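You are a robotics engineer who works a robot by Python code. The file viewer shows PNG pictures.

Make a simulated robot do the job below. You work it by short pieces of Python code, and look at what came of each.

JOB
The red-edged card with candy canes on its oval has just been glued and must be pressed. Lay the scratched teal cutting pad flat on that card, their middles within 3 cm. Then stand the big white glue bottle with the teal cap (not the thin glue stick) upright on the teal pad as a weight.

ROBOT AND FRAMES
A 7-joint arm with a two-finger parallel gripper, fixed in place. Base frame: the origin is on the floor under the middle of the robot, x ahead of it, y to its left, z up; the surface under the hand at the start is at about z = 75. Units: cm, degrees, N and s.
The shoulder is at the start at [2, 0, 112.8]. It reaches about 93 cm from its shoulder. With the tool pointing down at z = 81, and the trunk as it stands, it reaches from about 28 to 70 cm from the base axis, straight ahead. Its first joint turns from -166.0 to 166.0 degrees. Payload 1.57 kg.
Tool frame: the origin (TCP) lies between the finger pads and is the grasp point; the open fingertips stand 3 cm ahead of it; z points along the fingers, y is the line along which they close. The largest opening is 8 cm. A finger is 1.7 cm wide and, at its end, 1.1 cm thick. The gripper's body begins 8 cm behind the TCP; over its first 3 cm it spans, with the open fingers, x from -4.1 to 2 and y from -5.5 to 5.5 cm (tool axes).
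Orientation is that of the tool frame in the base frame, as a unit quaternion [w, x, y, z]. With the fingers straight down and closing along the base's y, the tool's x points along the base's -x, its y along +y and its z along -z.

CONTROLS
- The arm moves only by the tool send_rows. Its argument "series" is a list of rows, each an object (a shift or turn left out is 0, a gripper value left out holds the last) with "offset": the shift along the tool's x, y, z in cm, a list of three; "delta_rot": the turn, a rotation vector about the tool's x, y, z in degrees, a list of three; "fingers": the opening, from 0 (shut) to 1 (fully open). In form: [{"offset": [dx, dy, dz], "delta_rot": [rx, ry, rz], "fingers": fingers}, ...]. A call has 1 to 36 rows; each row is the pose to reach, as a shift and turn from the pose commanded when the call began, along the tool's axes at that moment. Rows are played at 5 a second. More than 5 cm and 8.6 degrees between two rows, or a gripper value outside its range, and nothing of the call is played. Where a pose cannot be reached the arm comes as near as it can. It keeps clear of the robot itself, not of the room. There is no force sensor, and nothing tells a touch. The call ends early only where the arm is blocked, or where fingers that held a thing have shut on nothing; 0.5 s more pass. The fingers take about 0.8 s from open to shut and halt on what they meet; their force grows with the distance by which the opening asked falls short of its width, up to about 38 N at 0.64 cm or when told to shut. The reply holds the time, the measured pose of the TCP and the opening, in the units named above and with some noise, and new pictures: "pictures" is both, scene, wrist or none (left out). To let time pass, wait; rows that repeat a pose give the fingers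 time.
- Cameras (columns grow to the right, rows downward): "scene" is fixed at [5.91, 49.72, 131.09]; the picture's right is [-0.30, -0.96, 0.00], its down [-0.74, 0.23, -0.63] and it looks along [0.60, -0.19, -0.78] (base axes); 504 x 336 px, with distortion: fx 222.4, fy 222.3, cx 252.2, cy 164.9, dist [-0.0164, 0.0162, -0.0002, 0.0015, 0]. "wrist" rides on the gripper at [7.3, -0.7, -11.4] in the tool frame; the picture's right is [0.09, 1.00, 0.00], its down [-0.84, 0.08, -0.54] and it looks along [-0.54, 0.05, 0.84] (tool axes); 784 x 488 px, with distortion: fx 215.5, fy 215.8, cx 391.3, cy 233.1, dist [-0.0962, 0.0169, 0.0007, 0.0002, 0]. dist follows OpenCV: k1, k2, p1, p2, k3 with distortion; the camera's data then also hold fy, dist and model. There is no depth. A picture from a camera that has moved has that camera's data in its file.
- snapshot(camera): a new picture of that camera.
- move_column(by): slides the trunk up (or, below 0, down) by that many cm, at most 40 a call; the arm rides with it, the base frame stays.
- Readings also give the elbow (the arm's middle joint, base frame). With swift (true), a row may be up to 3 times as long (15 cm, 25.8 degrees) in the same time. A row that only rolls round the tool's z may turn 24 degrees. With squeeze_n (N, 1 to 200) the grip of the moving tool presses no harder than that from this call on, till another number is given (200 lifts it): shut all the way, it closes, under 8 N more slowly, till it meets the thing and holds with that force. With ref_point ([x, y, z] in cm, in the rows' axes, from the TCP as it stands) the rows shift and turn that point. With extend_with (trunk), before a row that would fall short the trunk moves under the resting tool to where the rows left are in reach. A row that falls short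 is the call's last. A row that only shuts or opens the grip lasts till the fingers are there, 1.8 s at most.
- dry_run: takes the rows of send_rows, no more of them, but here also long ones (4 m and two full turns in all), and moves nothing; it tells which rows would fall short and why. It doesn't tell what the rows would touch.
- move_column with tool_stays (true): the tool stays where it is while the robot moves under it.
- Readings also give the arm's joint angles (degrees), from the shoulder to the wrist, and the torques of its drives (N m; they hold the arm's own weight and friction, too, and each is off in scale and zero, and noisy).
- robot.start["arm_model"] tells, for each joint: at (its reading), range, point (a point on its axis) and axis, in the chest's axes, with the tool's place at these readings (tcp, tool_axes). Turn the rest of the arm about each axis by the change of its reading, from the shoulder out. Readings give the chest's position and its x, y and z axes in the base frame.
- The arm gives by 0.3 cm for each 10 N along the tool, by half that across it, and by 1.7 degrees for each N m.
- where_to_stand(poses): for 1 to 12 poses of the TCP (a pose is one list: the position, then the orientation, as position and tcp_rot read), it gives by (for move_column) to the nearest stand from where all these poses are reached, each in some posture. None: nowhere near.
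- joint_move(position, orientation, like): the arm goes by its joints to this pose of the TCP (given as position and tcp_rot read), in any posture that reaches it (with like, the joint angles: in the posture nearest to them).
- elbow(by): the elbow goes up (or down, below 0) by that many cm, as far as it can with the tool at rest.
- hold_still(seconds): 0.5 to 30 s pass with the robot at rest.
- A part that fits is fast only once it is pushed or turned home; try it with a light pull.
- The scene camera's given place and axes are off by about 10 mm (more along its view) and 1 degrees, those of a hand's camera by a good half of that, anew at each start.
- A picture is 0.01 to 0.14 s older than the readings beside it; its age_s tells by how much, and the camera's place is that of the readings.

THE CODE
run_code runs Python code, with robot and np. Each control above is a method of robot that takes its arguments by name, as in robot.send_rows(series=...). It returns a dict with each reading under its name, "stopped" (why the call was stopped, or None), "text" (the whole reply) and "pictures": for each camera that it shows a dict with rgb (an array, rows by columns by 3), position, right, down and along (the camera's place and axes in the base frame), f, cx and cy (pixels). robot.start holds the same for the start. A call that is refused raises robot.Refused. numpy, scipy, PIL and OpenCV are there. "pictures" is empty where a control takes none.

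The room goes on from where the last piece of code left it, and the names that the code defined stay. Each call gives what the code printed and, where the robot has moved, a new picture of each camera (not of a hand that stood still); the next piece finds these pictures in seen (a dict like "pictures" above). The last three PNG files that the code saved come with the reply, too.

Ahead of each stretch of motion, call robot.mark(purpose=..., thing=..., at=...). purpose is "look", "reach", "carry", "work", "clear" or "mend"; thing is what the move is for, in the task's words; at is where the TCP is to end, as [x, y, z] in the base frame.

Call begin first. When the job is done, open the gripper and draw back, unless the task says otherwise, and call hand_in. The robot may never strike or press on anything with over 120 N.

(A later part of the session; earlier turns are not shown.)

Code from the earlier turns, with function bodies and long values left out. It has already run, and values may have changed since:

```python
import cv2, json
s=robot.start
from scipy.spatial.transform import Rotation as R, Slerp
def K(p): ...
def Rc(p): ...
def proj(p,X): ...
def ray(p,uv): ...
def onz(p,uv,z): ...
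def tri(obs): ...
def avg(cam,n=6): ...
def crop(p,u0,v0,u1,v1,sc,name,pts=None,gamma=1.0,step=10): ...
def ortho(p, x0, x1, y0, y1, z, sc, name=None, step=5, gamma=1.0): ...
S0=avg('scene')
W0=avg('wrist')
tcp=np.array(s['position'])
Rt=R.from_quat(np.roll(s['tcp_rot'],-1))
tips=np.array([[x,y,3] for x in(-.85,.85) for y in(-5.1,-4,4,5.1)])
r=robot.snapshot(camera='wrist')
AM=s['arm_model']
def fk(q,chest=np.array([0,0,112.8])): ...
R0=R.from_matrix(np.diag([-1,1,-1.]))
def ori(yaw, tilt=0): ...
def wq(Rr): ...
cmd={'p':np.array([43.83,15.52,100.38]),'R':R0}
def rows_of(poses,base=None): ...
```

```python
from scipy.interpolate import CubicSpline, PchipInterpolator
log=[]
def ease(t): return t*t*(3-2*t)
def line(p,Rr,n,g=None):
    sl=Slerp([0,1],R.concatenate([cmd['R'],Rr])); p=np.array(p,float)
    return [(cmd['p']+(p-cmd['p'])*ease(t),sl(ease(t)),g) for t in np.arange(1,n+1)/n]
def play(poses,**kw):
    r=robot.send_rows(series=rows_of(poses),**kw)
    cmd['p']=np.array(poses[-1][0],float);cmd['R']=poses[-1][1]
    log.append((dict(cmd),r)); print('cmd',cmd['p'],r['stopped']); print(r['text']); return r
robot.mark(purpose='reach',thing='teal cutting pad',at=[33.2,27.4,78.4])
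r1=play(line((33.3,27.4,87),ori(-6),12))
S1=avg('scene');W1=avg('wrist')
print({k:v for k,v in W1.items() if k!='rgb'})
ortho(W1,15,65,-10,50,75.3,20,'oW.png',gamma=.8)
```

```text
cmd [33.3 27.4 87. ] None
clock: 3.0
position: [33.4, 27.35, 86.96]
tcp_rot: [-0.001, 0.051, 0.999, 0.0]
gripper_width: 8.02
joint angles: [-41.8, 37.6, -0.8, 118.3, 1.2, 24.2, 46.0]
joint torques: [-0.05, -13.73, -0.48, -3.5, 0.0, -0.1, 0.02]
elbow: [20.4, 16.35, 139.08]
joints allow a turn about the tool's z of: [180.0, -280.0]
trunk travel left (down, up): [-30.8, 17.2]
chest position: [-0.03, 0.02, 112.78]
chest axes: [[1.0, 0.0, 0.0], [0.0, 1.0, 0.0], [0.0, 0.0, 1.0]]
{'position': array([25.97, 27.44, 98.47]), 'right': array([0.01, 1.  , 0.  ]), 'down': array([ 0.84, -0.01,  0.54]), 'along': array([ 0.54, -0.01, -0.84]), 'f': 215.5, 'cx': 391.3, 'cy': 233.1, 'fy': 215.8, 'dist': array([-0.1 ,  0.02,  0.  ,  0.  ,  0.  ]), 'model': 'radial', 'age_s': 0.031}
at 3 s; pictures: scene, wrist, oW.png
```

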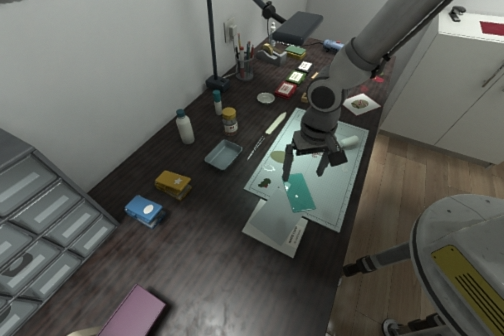

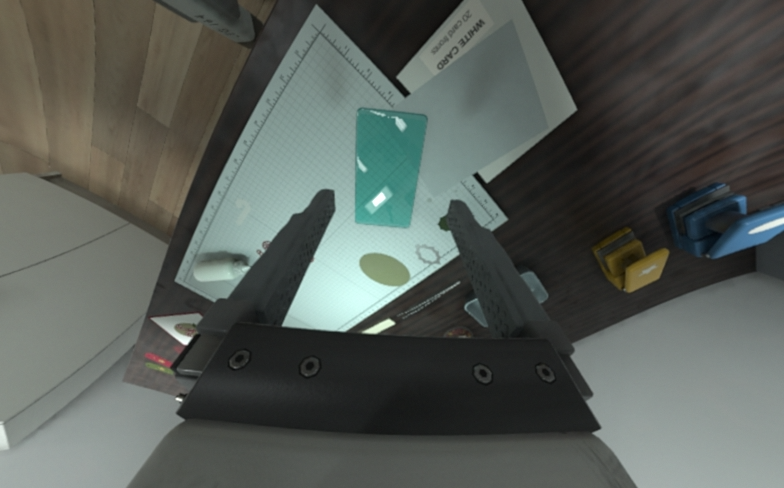

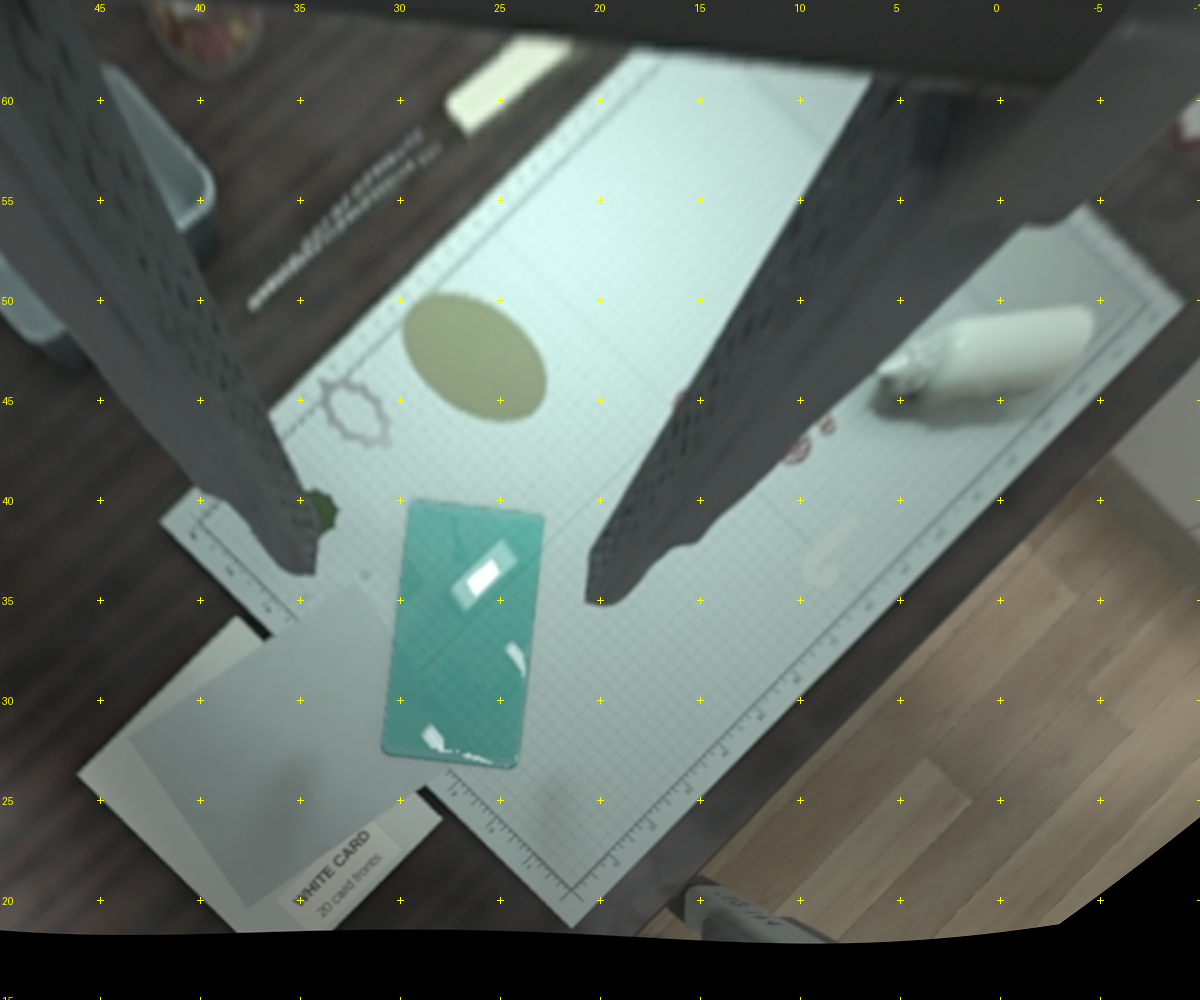

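```python
from scipy.optimize import least_squares
def patch(p,c,z,h,sc=20):
    n=int(2*h*sc)+1; xs=c[0]+np.linspace(h,-h,n); ys=c[1]+np.linspace(h,-h,n)
    Y,X=np.meshgrid(ys,xs); uv=proj(p,np.c_[X.ravel(),Y.ravel(),np.full(X.size,z)]).reshape(X.shape+(2,)).astype(np.float32)
    return cv2.remap(p['rgb'].astype(np.float32),uv[...,0],uv[...,1],cv2.INTER_CUBIC)
def match(pa,ca,pb,cb,z,h,srch=1.2,sc=20):
    T=cv2.GaussianBlur(patch(pa,ca,z,h),(0,0),2); I=cv2.GaussianBlur(patch(pb,cb,z,h+srch),(0,0),2)
    m=cv2.matchTemplate(I,T,cv2.TM_CCOEFF_NORMED); i,j=np.unravel_index(m.argmax(),m.shape)
    c=np.array(cb,float)+np.array([(m.shape[0]-1)/2-i,(m.shape[1]-1)/2-j])/sc
    return c,m.max()
# name, xy in W0 ortho, half size, views, plane offset from mat top
F=[('matL',(38.6,42.3),1.2,'S1',0),('matR',(49.9,-9.1),1.5,'S1',0),('matT',(69.8,11.1),2,'S',0),('oval',(46.9,26.8),3.7,'S1',0),
('holly',(38.7,35.8),2.2,'S',0),('die',(44,32.7),2,'1',0),('spot',(35.9,32.2),.7,'1',0),('cane',(45,12),4,'S',0),('wcane',(37,8.7),2,'1',0),
('packL',(25.9,46.6),1.5,'S1',0),('gap',(33.3,37.8),1.3,'S1',0),('bone',(59.3,27.5),1.3,'S1',None),
('card1',(58.8,-9.7),1.5,'S',-.2),('card2',(61.2,-22.8),1.0,'S',-.2),('card3',(71,-21),1.5,'S',-.2),
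('pad1',(39.5,30.1),1.2,'S1',None),('pad2',(38.8,23.4),1.2,'S1',None),('pad3',(26.3,24.8),1.0,'S1',None),('pad4',(26.9,31.5),1.0,'S1',None)]
views={'0':W0,'1':W1,'S':S0}
OBS=[];PT={};PZ={}
z=75.3
for nme,c,h,vs,dz in F:
    OBS.append((nme,'0',proj(W0,[*c,z])[0]));PT[nme]=np.array([*c,z]);PZ[nme]=dz
    for v in vs:
        g=np.array(c)+(np.array([2.7,-.9]) if v=='S' else np.array([.3,-.4]))
        cb,m=match(W0,c,views[v],g,z,h)
        print(nme,v,cb-c,round(float(m),2))
        if m>.7: OBS.append((nme,v,proj(views[v],[*cb,z])[0]))
for nme,c,h in [('matB',(18.7,21.4),1.5),('packR',(24.1,27.9),1.2)]:
    OBS.append((nme,'1',proj(W1,[*c,z])[0]));PT[nme]=np.array([*c,z]);PZ[nme]=0
    cb,m=match(W1,c,S0,np.array(c)+[2.3,0],z,h);print(nme,cb-c,m);OBS.append((nme,'S',proj(S0,[*cb,z])[0]))
def pose(r): return np.array(r['position']),R.from_quat(np.roll(r['tcp_rot'],-1))
tcp,Rt=pose(r1)
crop(S1,270,120,360,220,11,'b.png',proj(S1,tcp+Rt.apply(tips)),gamma=.6)
crop(W1,290,90,490,270,7,'a.png',proj(W1,tcp+Rt.apply(tips)),gamma=.7)
for W,r in((W0,s),(W1,r1)):
    t,Rr=pose(r);print(Rr.inv().apply(W['position']-t), Rr.inv().apply(Rc(W)).round(4).tolist())
```

```text
matL S [ 2.8  -0.85] 1.0
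matL 1 [ 0.45 -0.5 ] 1.0
matR S [ 2.5  -0.45] 0.99
matR 1 [ 0.05 -0.05] 1.0
matT S [ 3.   -0.75] 0.99
oval S [ 2.65 -0.65] 0.99
oval 1 [ 0.25 -0.45] 1.0
holly S [ 2.75 -0.75] 0.99
die 1 [ 0.35 -0.5 ] 0.96
spot 1 [ 0.4 -0.5] 0.91
cane S [ 2.55 -0.45] 0.95
wcane 1 [ 0.3  -0.35] 0.99
packL S [ 2.85 -0.95] 0.99
packL 1 [ 0.45 -0.55] 1.0
gap S [ 2.75 -0.8 ] 0.94
gap 1 [ 0.4 -0.5] 0.99
bone S [ 2.85 -0.65] 0.99
bone 1 [ 0.15 -0.4 ] 1.0
card1 S [ 2.4 -0.4] 0.99
card2 S [ 2.25 -0.55] 0.98
card3 S [ 2.75 -0.8 ] 0.98
pad1 S [ 2.7  -0.75] 0.99
pad1 1 [ 0.45 -0.5 ] 0.99
pad2 S [ 2.6 -0.6] 0.99
pad2 1 [ 0.35 -0.5 ] 0.99
pad3 S [ 2.7 -0.6] 0.99
pad3 1 [ 0.4 -0.5] 0.99
pad4 S [ 2.8  -0.75] 0.98
pad4 1 [ 0.45 -0.55] 0.99
matB [2.4  0.15] 0.94430286
packR [ 2.3  -0.05] 0.97287977
[  7.24  -0.53 -11.66] [[0.0919, 0.9958, -0.0034], [-0.8373, 0.0754, -0.5415], [-0.5389, 0.0526, 0.8407]]
[  7.42  -0.67 -11.5 ] [[0.0894, 0.996, -0.0011], [-0.8375, 0.0746, -0.5413], [-0.539, 0.0493, 0.8408]]
at 3 s; pictures: b.png, a.png
```

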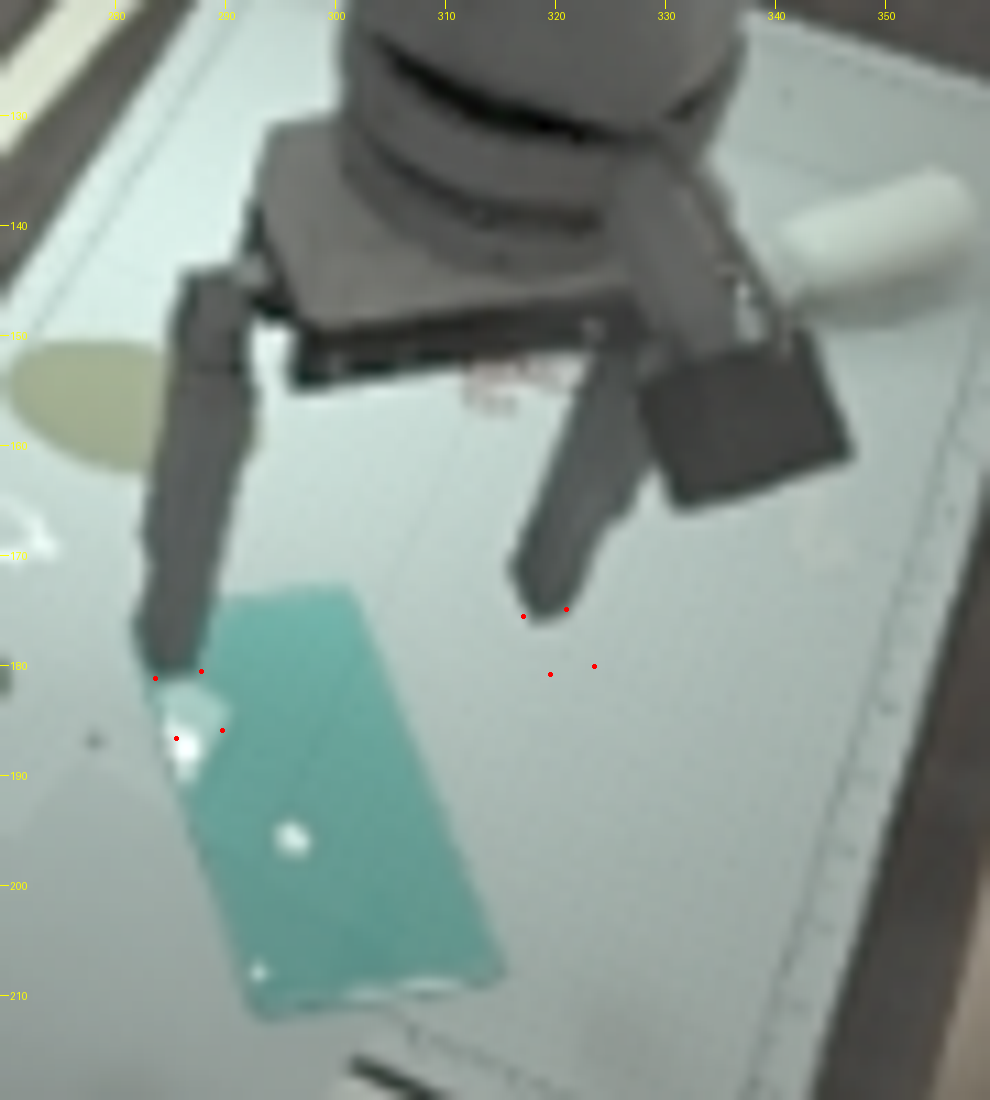

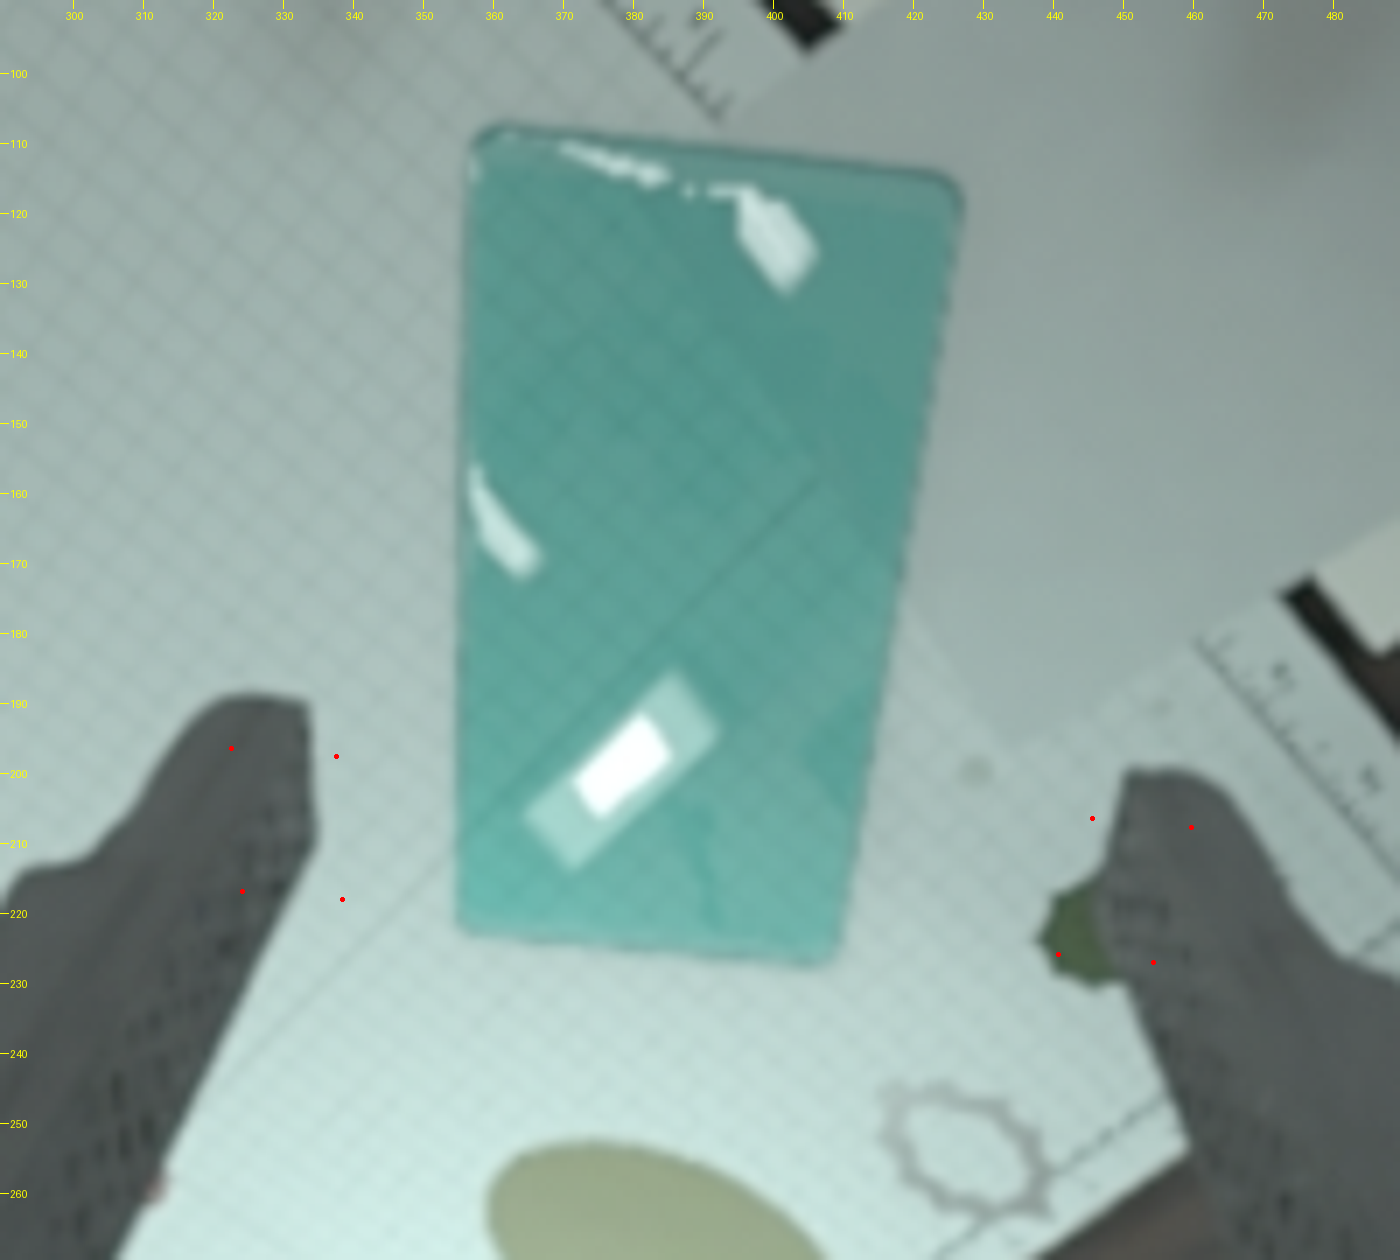

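```python
Mn=np.array([[0.0906,0.9959,-0.002],[-0.8374,0.075,-0.5414],[-0.539,0.051,0.8408]]);u,_,vt=np.linalg.svd(Mn);Mn=u@vt
tn=np.array([7.3,-.7,-11.4])
TP={'0':(np.array([43.84,15.52,100.38]),R0),'1':(np.array([33.37,27.37,86.97]),ori(-5.9))}
def mk(base,pos,M):
    p=dict(base);p['position']=pos;p['right'],p['down'],p['along']=M;return p
def wcam(base,t,Rr,x): return mk(base,t+Rr.apply(tn+x[0:3]),Rr.apply(R.from_rotvec(x[3:6],degrees=True).apply(Mn)))
def scam(base,x): return mk(base,S0['position']+x[6:9],R.from_rotvec(x[9:12],degrees=True).apply(Rc(S0)))
STIP={'0':[(321.5,106.3),(354,99.3)],'1':[(284.5,181.2),(319,176.2)]}
def BA(wsig=.15,zprior=None):
    names=list(PT);vs=list(TP)
    def unpack(x):
        cams={'S':scam(S0,x)};tp={}
        for i,v in enumerate(vs):
            d=x[14+6*i:20+6*i];tp[v]=(TP[v][0]+d[:3],R.from_rotvec(d[3:],degrees=True)*TP[v][1]);cams[v]=wcam(views[v],*tp[v],x)
        P=dict(zip(names,x[14+6*len(vs):].reshape(-1,3)));return cams,P,tp
    def res(x):
        cams,P,tp=unpack(x);r=[x[0:3]/.6,x[3:6]/.6,x[6:9]/1.2,x[9:12]/1,[(x[12]-75.3)/1,(x[13]-4)/wsig]]
        if zprior: r.append([(x[12]-zprior)/.05])
        for i in range(len(vs)): r+= [x[14+6*i:17+6*i]/.05,x[17+6*i:20+6*i]/.12]
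        for n,v,uv in OBS: r.append((proj(cams[v],P[n])[0]-uv)/.35)
        for n in names:
            if PZ[n] is not None: r.append([(P[n][2]-x[12]-PZ[n])/.08])
        w=x[13];c=wcam(W0,np.zeros(3),R.identity(),x)
        r.append((proj(c,[[.85,-w,3],[-.85,-w,3],[.85,w,3],[-.85,w,3]])-[(333.3,190),(335,210),(450.3,199.3),(446,219)]).ravel()/1.5)
        for v,uv in STIP.items(): r.append((proj(cams['S'],tp[v][0]+tp[v][1].apply([[.8,w+.35,3],[.8,-w-.35,3]]))-uv).ravel()/.8)
        return np.concatenate(r)
    x0=np.r_[np.zeros(12),75.3,4,np.zeros(6*len(vs)),np.array([PT[n] for n in names]).ravel()]
    o=least_squares(res,x0,loss='soft_l1');sd=np.sqrt(np.diag(np.linalg.inv(o.jac.T@o.jac)))
    print('cost',o.cost,len(o.fun)-len(x0));print(o.x[:14]);print(sd[:14])
    return (o.x,)+unpack(o.x)
X,cams,P,tp=BA(.02)
X,cams,P,tp=BA(.3)
for n in P: print(n,P[n])
print(np.linalg.norm(P['matL']-P['matB']),np.linalg.norm(P['matR']-P['matB']))
ortho(cams['1'],22,45,15,40,X[12]+.3,45,'oW.png',gamma=.8,step=2)
```

```text
cost 8.712747431338848 73
[-0.61  0.15  0.53  0.43 -0.57  0.23 -0.5   0.09 -0.76 -0.45  0.52 -0.11 75.38  4.02]
[0.12 0.1  0.17 0.2  0.26 0.32 0.33 0.32 0.32 0.23 0.29 0.33 0.2  0.03]
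cost 5.365587776188329 73
[-0.43  0.16  0.18  0.43 -0.57  0.26 -0.67  0.24 -0.52 -0.55  0.5  -0.16 75.68  4.2 ]
[0.13 0.1  0.2  0.2  0.26 0.32 0.33 0.32 0.33 0.22 0.29 0.33 0.21 0.07]
matL [39.49 41.26 75.7 ]
matR [50.39 -9.13 75.69]
matT [70.19 10.67 75.68]
oval [47.53 26.2  75.67]
holly [39.55 34.97 75.69]
die [44.72 31.94 75.69]
spot [36.81 31.47 75.69]
cane [45.62 11.73 75.68]
wcane [37.76  8.55 75.68]
packL [27.18 45.37 75.67]
gap [34.29 36.91 75.68]
bone [59.77 26.87 75.68]
card1 [59.34 -9.97 75.48]
card2 [ 61.71 -23.15  75.48]
card3 [ 71.62 -21.49  75.48]
pad1 [40.3  29.39 75.81]
pad2 [39.58 22.88 75.73]
pad3 [27.42 24.31 75.68]
pad4 [28.07 30.76 75.78]
matB [19.64 21.55 75.69]
packR [24.91 27.83 75.67]
27.972176171827407 43.43919785582625
at 3 s; pictures: oW.png
```

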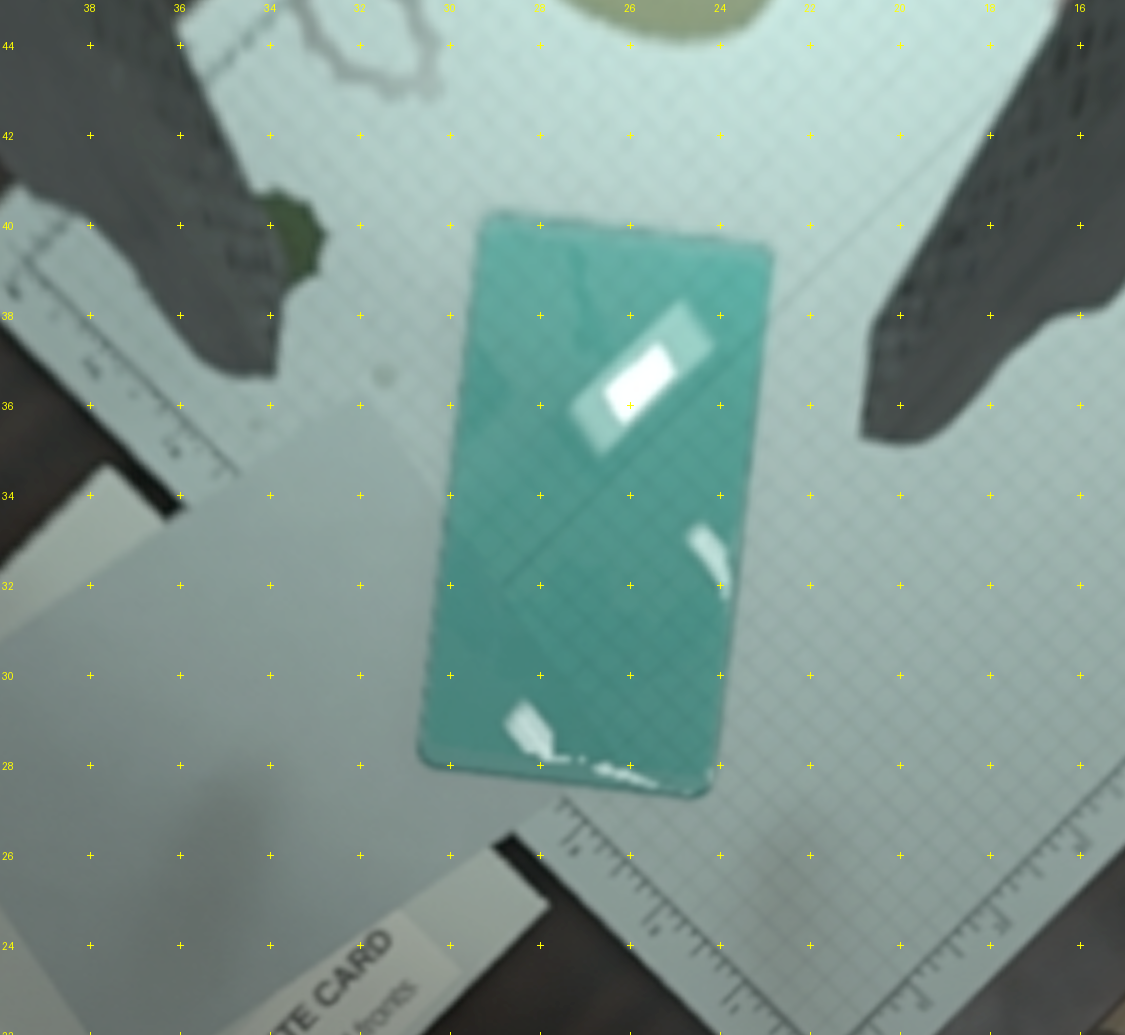

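```python
robot.mark(purpose='reach',thing='teal cutting pad',at=[33.85,26.8,78.6])
r2=play(line((33.8,26.85,79.9),ori(-6.7),7))
S2=avg('scene');W2=avg('wrist')
def addview(v,W,r,feats,ref='1'):
    t,Rr=pose(r);TP[v]=((t+cmd['p']+[.04,-.03,-.02])/2,Slerp([0,1],R.concatenate([Rr,cmd['R']]))(.5));views[v]=W
    c=wcam(W,*TP[v],X)
    for n,h in feats:
        cb,m=match(cams[ref],P[n][:2],c,P[n][:2],P[n][2],h,.6);print(n,cb-P[n][:2],round(float(m),2))
        if m>.9: OBS.append((n,v,proj(c,[*cb,P[n][2]])[0]))
addview('2',W2,r2,[('matL',1.2),('matR',1.5),('matB',1.5),('oval',3.7),('die',2),('spot',.7),('wcane',2),('packL',1.5),('packR',1.2),('gap',1.3),('pad3',1),('pad4',1),('pad1',1),('pad2',1)])
tcp,Rt=pose(r2)
crop(S2,260,150,340,230,12,'b.png',proj(cams['S'],tcp+Rt.apply(tips)),gamma=.8)
crop(W2,280,70,510,290,5,'a.png',gamma=.7)
```

```text
cmd [33.8  26.85 79.9 ] None
clock: 4.9
position: [33.84, 26.78, 79.92]
tcp_rot: [-0.001, 0.06, 0.998, -0.002]
gripper_width: 8.02
joint angles: [-40.8, 48.2, -0.7, 116.1, 1.7, 15.7, 45.5]
joint torques: [-0.53, -14.05, -0.34, -2.94, 0.16, -0.09, 0.03]
elbow: [24.43, 19.28, 134.26]
joints allow a turn about the tool's z of: [180.0, -280.0]
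trunk travel left (down, up): [-30.8, 17.2]
chest position: [-0.03, 0.02, 112.78]
chest axes: [[1.0, 0.0, 0.0], [0.0, 1.0, 0.0], [0.0, 0.0, 1.0]]
matL [0.15 0.05] 1.0
matR [ 0.3 -0.3] 1.0
matB [ 0.6 -0.6] 0.19
oval [ 0.2  -0.05] 1.0
die [0.2 0. ] 0.97
spot [-0.58  0.18] 0.37
wcane [ 0.2 -0.2] 0.99
packL [0.05 0.1 ] 1.0
packR [0.05 0.  ] 1.0
gap [0.1 0. ] 0.99
pad3 [ 0.1 -0.1] 0.99
pad4 [ 0.05 -0.05] 0.97
pad1 [0.15 0.  ] 1.0
pad2 [ 0.2 -0.1] 1.0
at 5 s; pictures: scene, wrist, b.png, a.png
```

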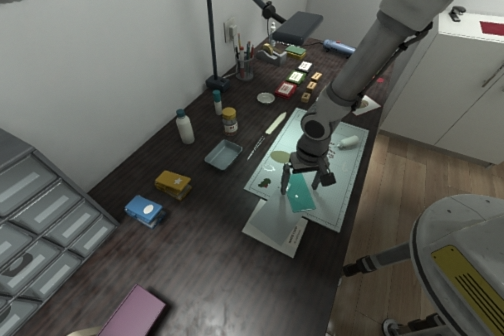

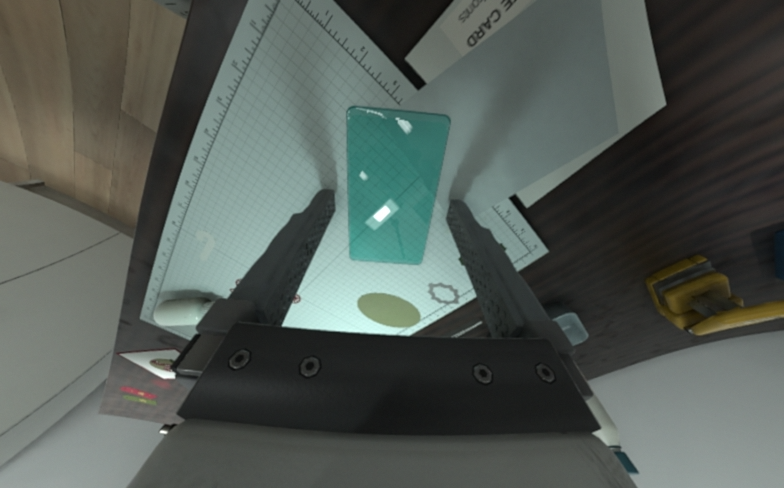

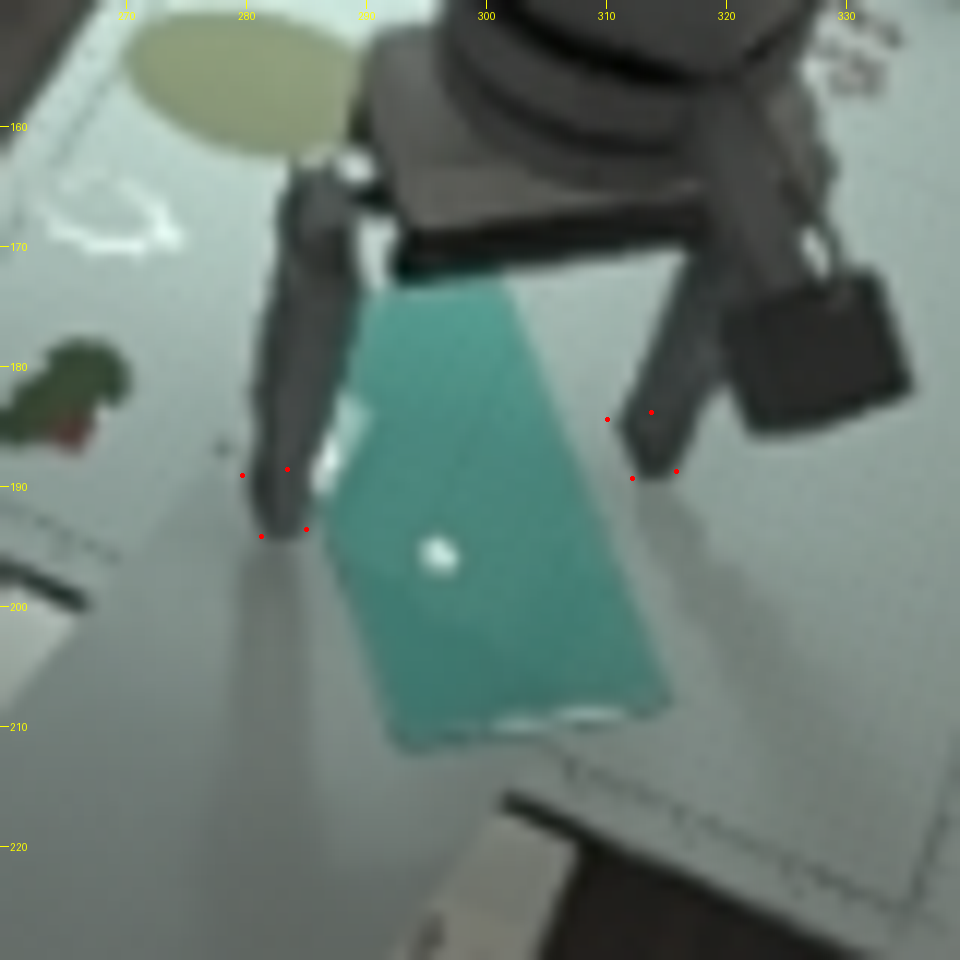

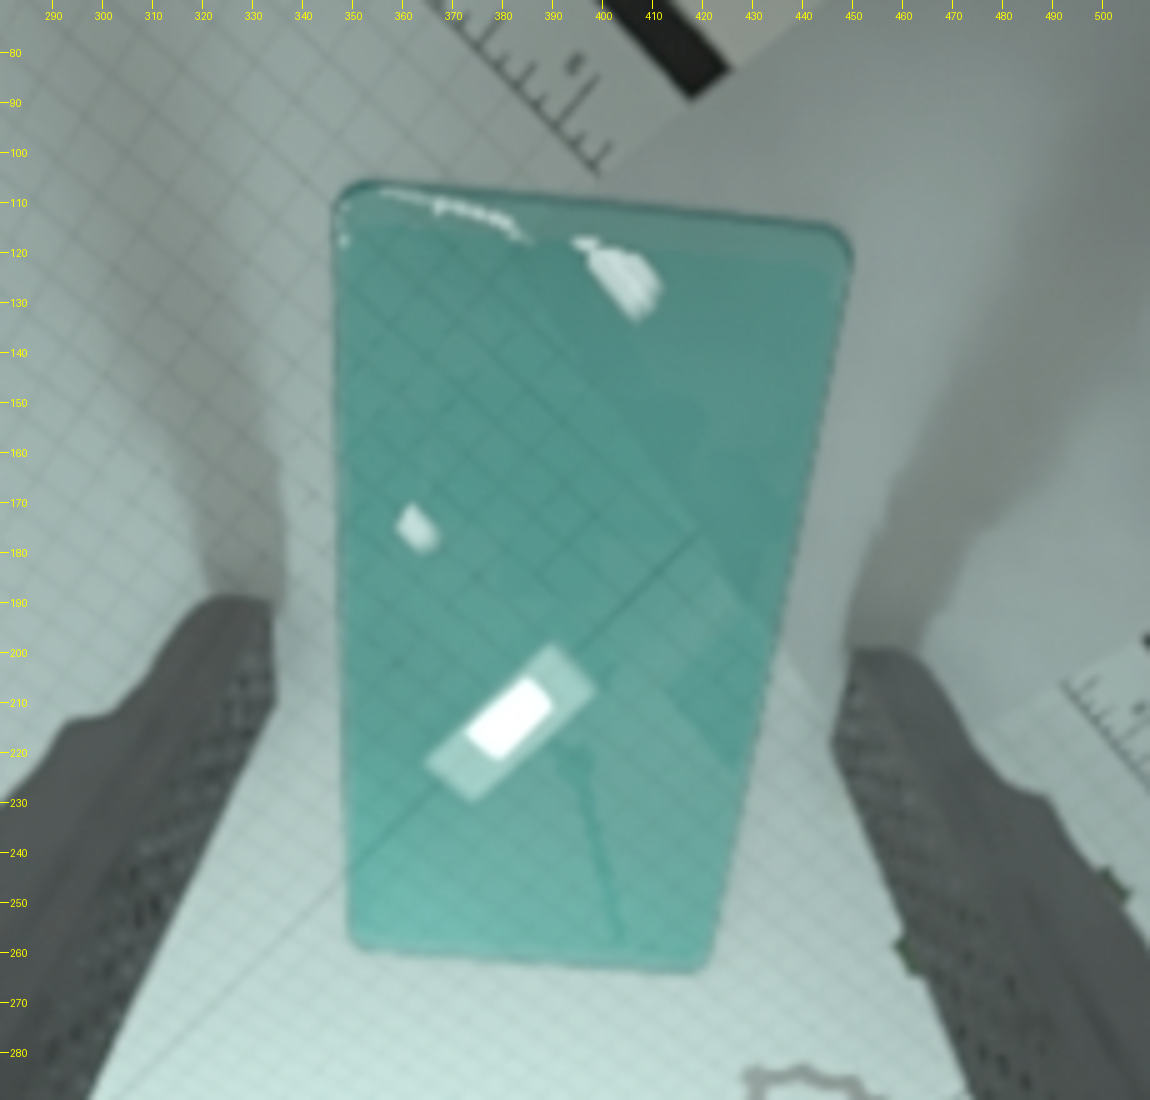

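```python
STIP['2']=[(283,194.4),(314,189.4)]
X,cams,P,tp=BA(.02)
X,cams,P,tp=BA(.3)
for n in ['pad1','pad2','pad3','pad4','card1','card2','card3']: print(n,P[n])
print(np.mean([P['pad%d'%i] for i in (1,2,3,4)],0),tp['2'][0])
print(np.linalg.norm(P['matL']-P['matB']),np.linalg.norm(P['matR']-P['matB']))
ortho(cams['2'],22,45,15,40,X[12]+.2,45,'oW.png',gamma=.8,step=2)
```

```text
cost 12.56670652437531 101
[-0.59  0.14  0.55  0.39 -0.68  0.19 -0.46 -0.08 -0.95 -0.45  0.41 -0.04 75.52  4.02]
[0.11 0.09 0.16 0.16 0.21 0.31 0.32 0.3  0.3  0.21 0.27 0.32 0.18 0.03]
cost 9.060370691180012 101
[-0.43  0.15  0.24  0.39 -0.67  0.23 -0.6   0.07 -0.73 -0.53  0.4  -0.1  75.79  4.19]
[0.12 0.09 0.18 0.16 0.21 0.31 0.31 0.3  0.31 0.21 0.27 0.32 0.19 0.06]
pad1 [40.32 29.38 75.9 ]
pad2 [39.6  22.87 75.86]
pad3 [27.5  24.28 75.79]
pad4 [28.12 30.71 75.84]
card1 [59.32 -9.81 75.59]
card2 [ 61.69 -22.93  75.59]
card3 [ 71.57 -21.28  75.59]
[33.88 26.81 75.85] [33.82 26.82 79.86]
27.82755661076879 43.2578038436926
at 5 s; pictures: oW.png
```

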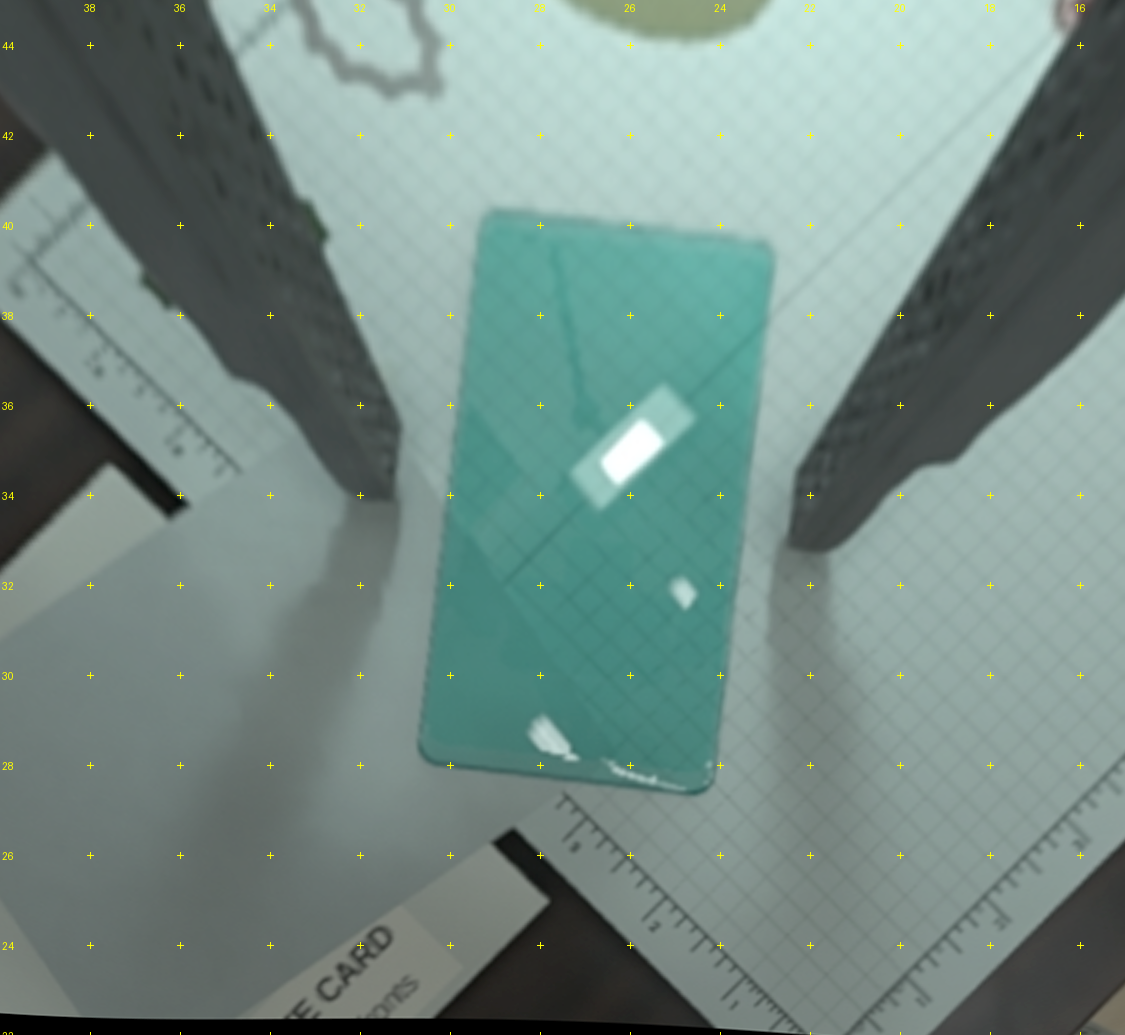

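```python
r3=play(line((33.83,26.84,78.45),ori(-6.6),5))
S3=avg('scene');W3=avg('wrist')
addview('3',W3,r3,[('matL',1.2),('matR',1.5),('oval',3.7),('die',2),('wcane',2),('packL',1.5),('packR',1.2),('gap',1.3),('pad3',1),('pad4',1),('pad1',1),('pad2',1)],ref='2')
X,cams,P,tp=BA(.3);print(tp['2'][0],tp['3'][0])
crop(S3,260,150,340,230,12,'b.png',gamma=.8)
crop(W3,280,70,510,290,5,'a.png',gamma=.7)
```

```text
cmd [33.83 26.84 78.45] None
clock: 6.1
position: [33.85, 26.81, 78.59]
tcp_rot: [0.001, 0.059, 0.998, 0.001]
gripper_width: 8.01
joint angles: [-40.5, 50.3, -0.6, 115.4, 1.7, 14.3, 45.3]
joint torques: [0.01, -12.73, 0.44, -2.66, 0.13, -0.36, -0.05]
elbow: [24.85, 19.47, 133.19]
joints allow a turn about the tool's z of: [180.0, -280.0]
trunk travel left (down, up): [-30.8, 17.2]
chest position: [-0.05, -0.0, 112.79]
chest axes: [[1.0, 0.0, 0.0002], [0.0, 1.0, 0.0002], [-0.0002, -0.0002, 1.0]]
matL [-0.1  0. ] 1.0
matR [0.   0.25] 0.99
oval [-0.6  -0.05] 0.24
die [-0.1   0.05] 0.99
wcane [-0.05  0.2 ] 0.99
packL [-0.05 -0.05] 1.0
packR [0.   0.05] 1.0
gap [-0.1  0. ] 0.99
pad3 [0.  0.1] 0.99
pad4 [-0.05  0.  ] 0.99
pad1 [-0.1   0.05] 1.0
pad2 [-0.05  0.1 ] 1.0
cost 12.656599026803118 123
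[-0.41  0.15  0.21  0.37 -0.68  0.27 -0.7   0.13 -0.66 -0.51  0.37 -0.1  75.75  4.2 ]
[0.12 0.09 0.18 0.15 0.19 0.31 0.31 0.29 0.3  0.21 0.26 0.31 0.19 0.06]
[33.81 26.85 79.82] [33.87 26.77 78.54]
at 6 s; pictures: scene, wrist, b.png, a.png
```

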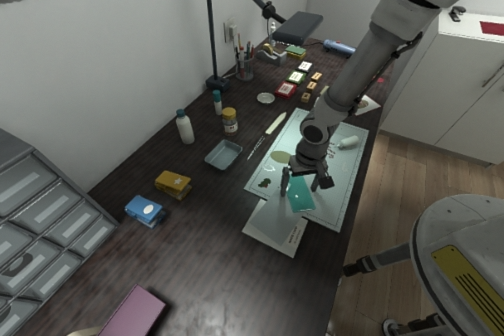

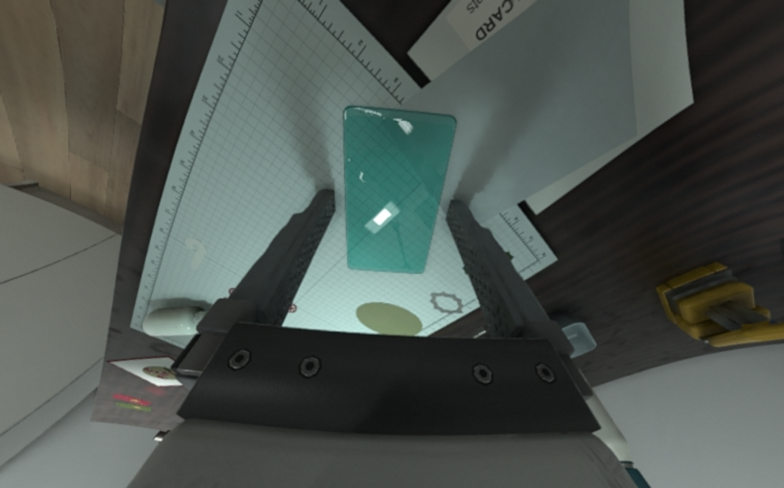

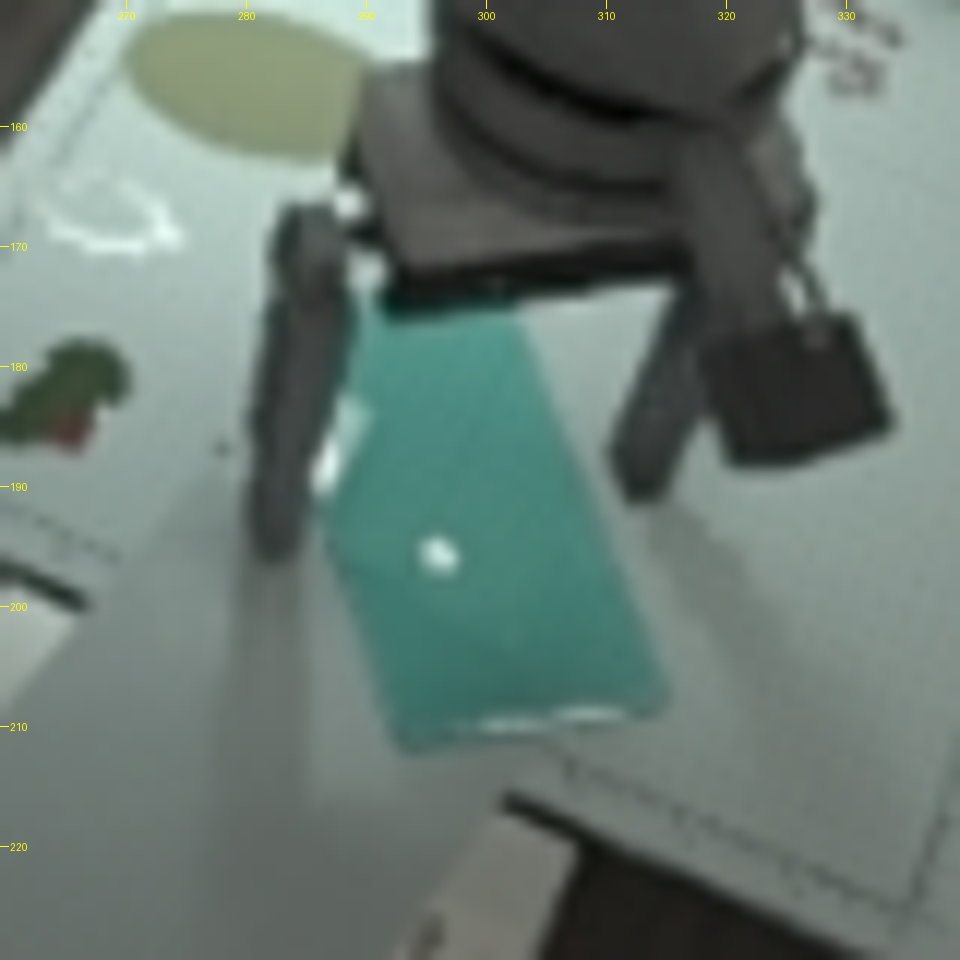

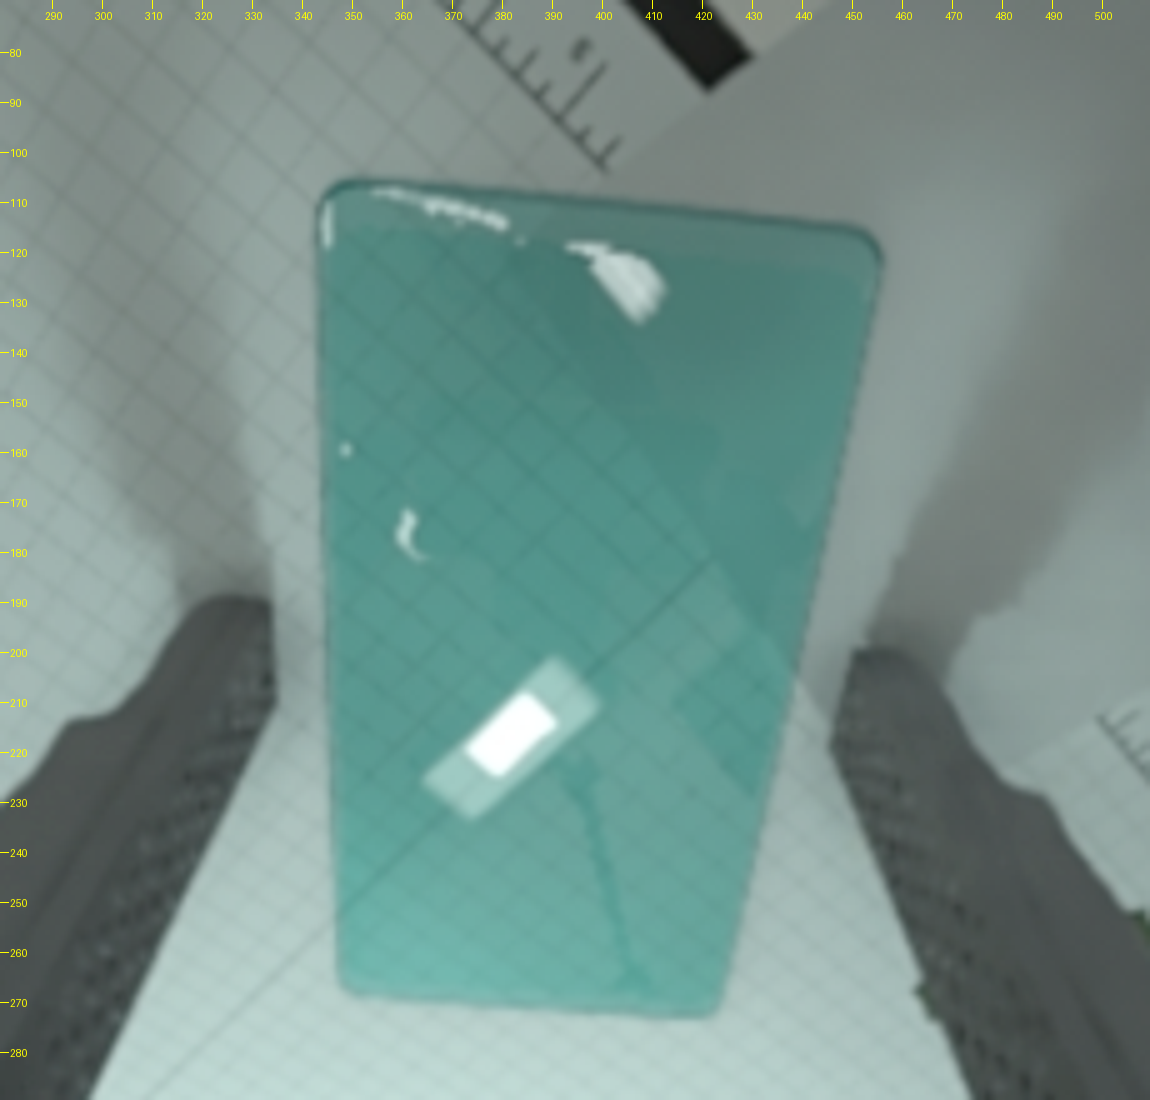

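```python
p=np.array([33.83,26.84,78.55])
r4=play([(p,cmd['R'],None),(p,cmd['R'],0)],squeeze_n=14)
S4=avg('scene',3);W4=avg('wrist',3)
crop(S4,260,150,340,230,12,'b.png',gamma=.8)
crop(W4,280,70,510,290,5,'a.png',gamma=.7)
```

```text
cmd [33.83 26.84 78.55] None
clock: 8.0
position: [33.82, 26.78, 78.6]
tcp_rot: [-0.001, 0.059, 0.998, 0.001]
gripper_width: 6.58
joint angles: [-40.3, 50.2, -0.4, 115.5, 1.8, 14.2, 45.1]
joint torques: [-0.39, -14.3, -0.07, -2.88, 0.06, 0.02, 0.0]
elbow: [24.96, 19.24, 133.29]
joints allow a turn about the tool's z of: [180.0, -280.0]
trunk travel left (down, up): [-30.8, 17.2]
chest position: [-0.03, 0.02, 112.77]
chest axes: [[1.0, 0.0, 0.0], [0.0, 1.0, 0.0], [0.0, 0.0, 1.0]]
at 8 s; pictures: scene, wrist, b.png, a.png
```

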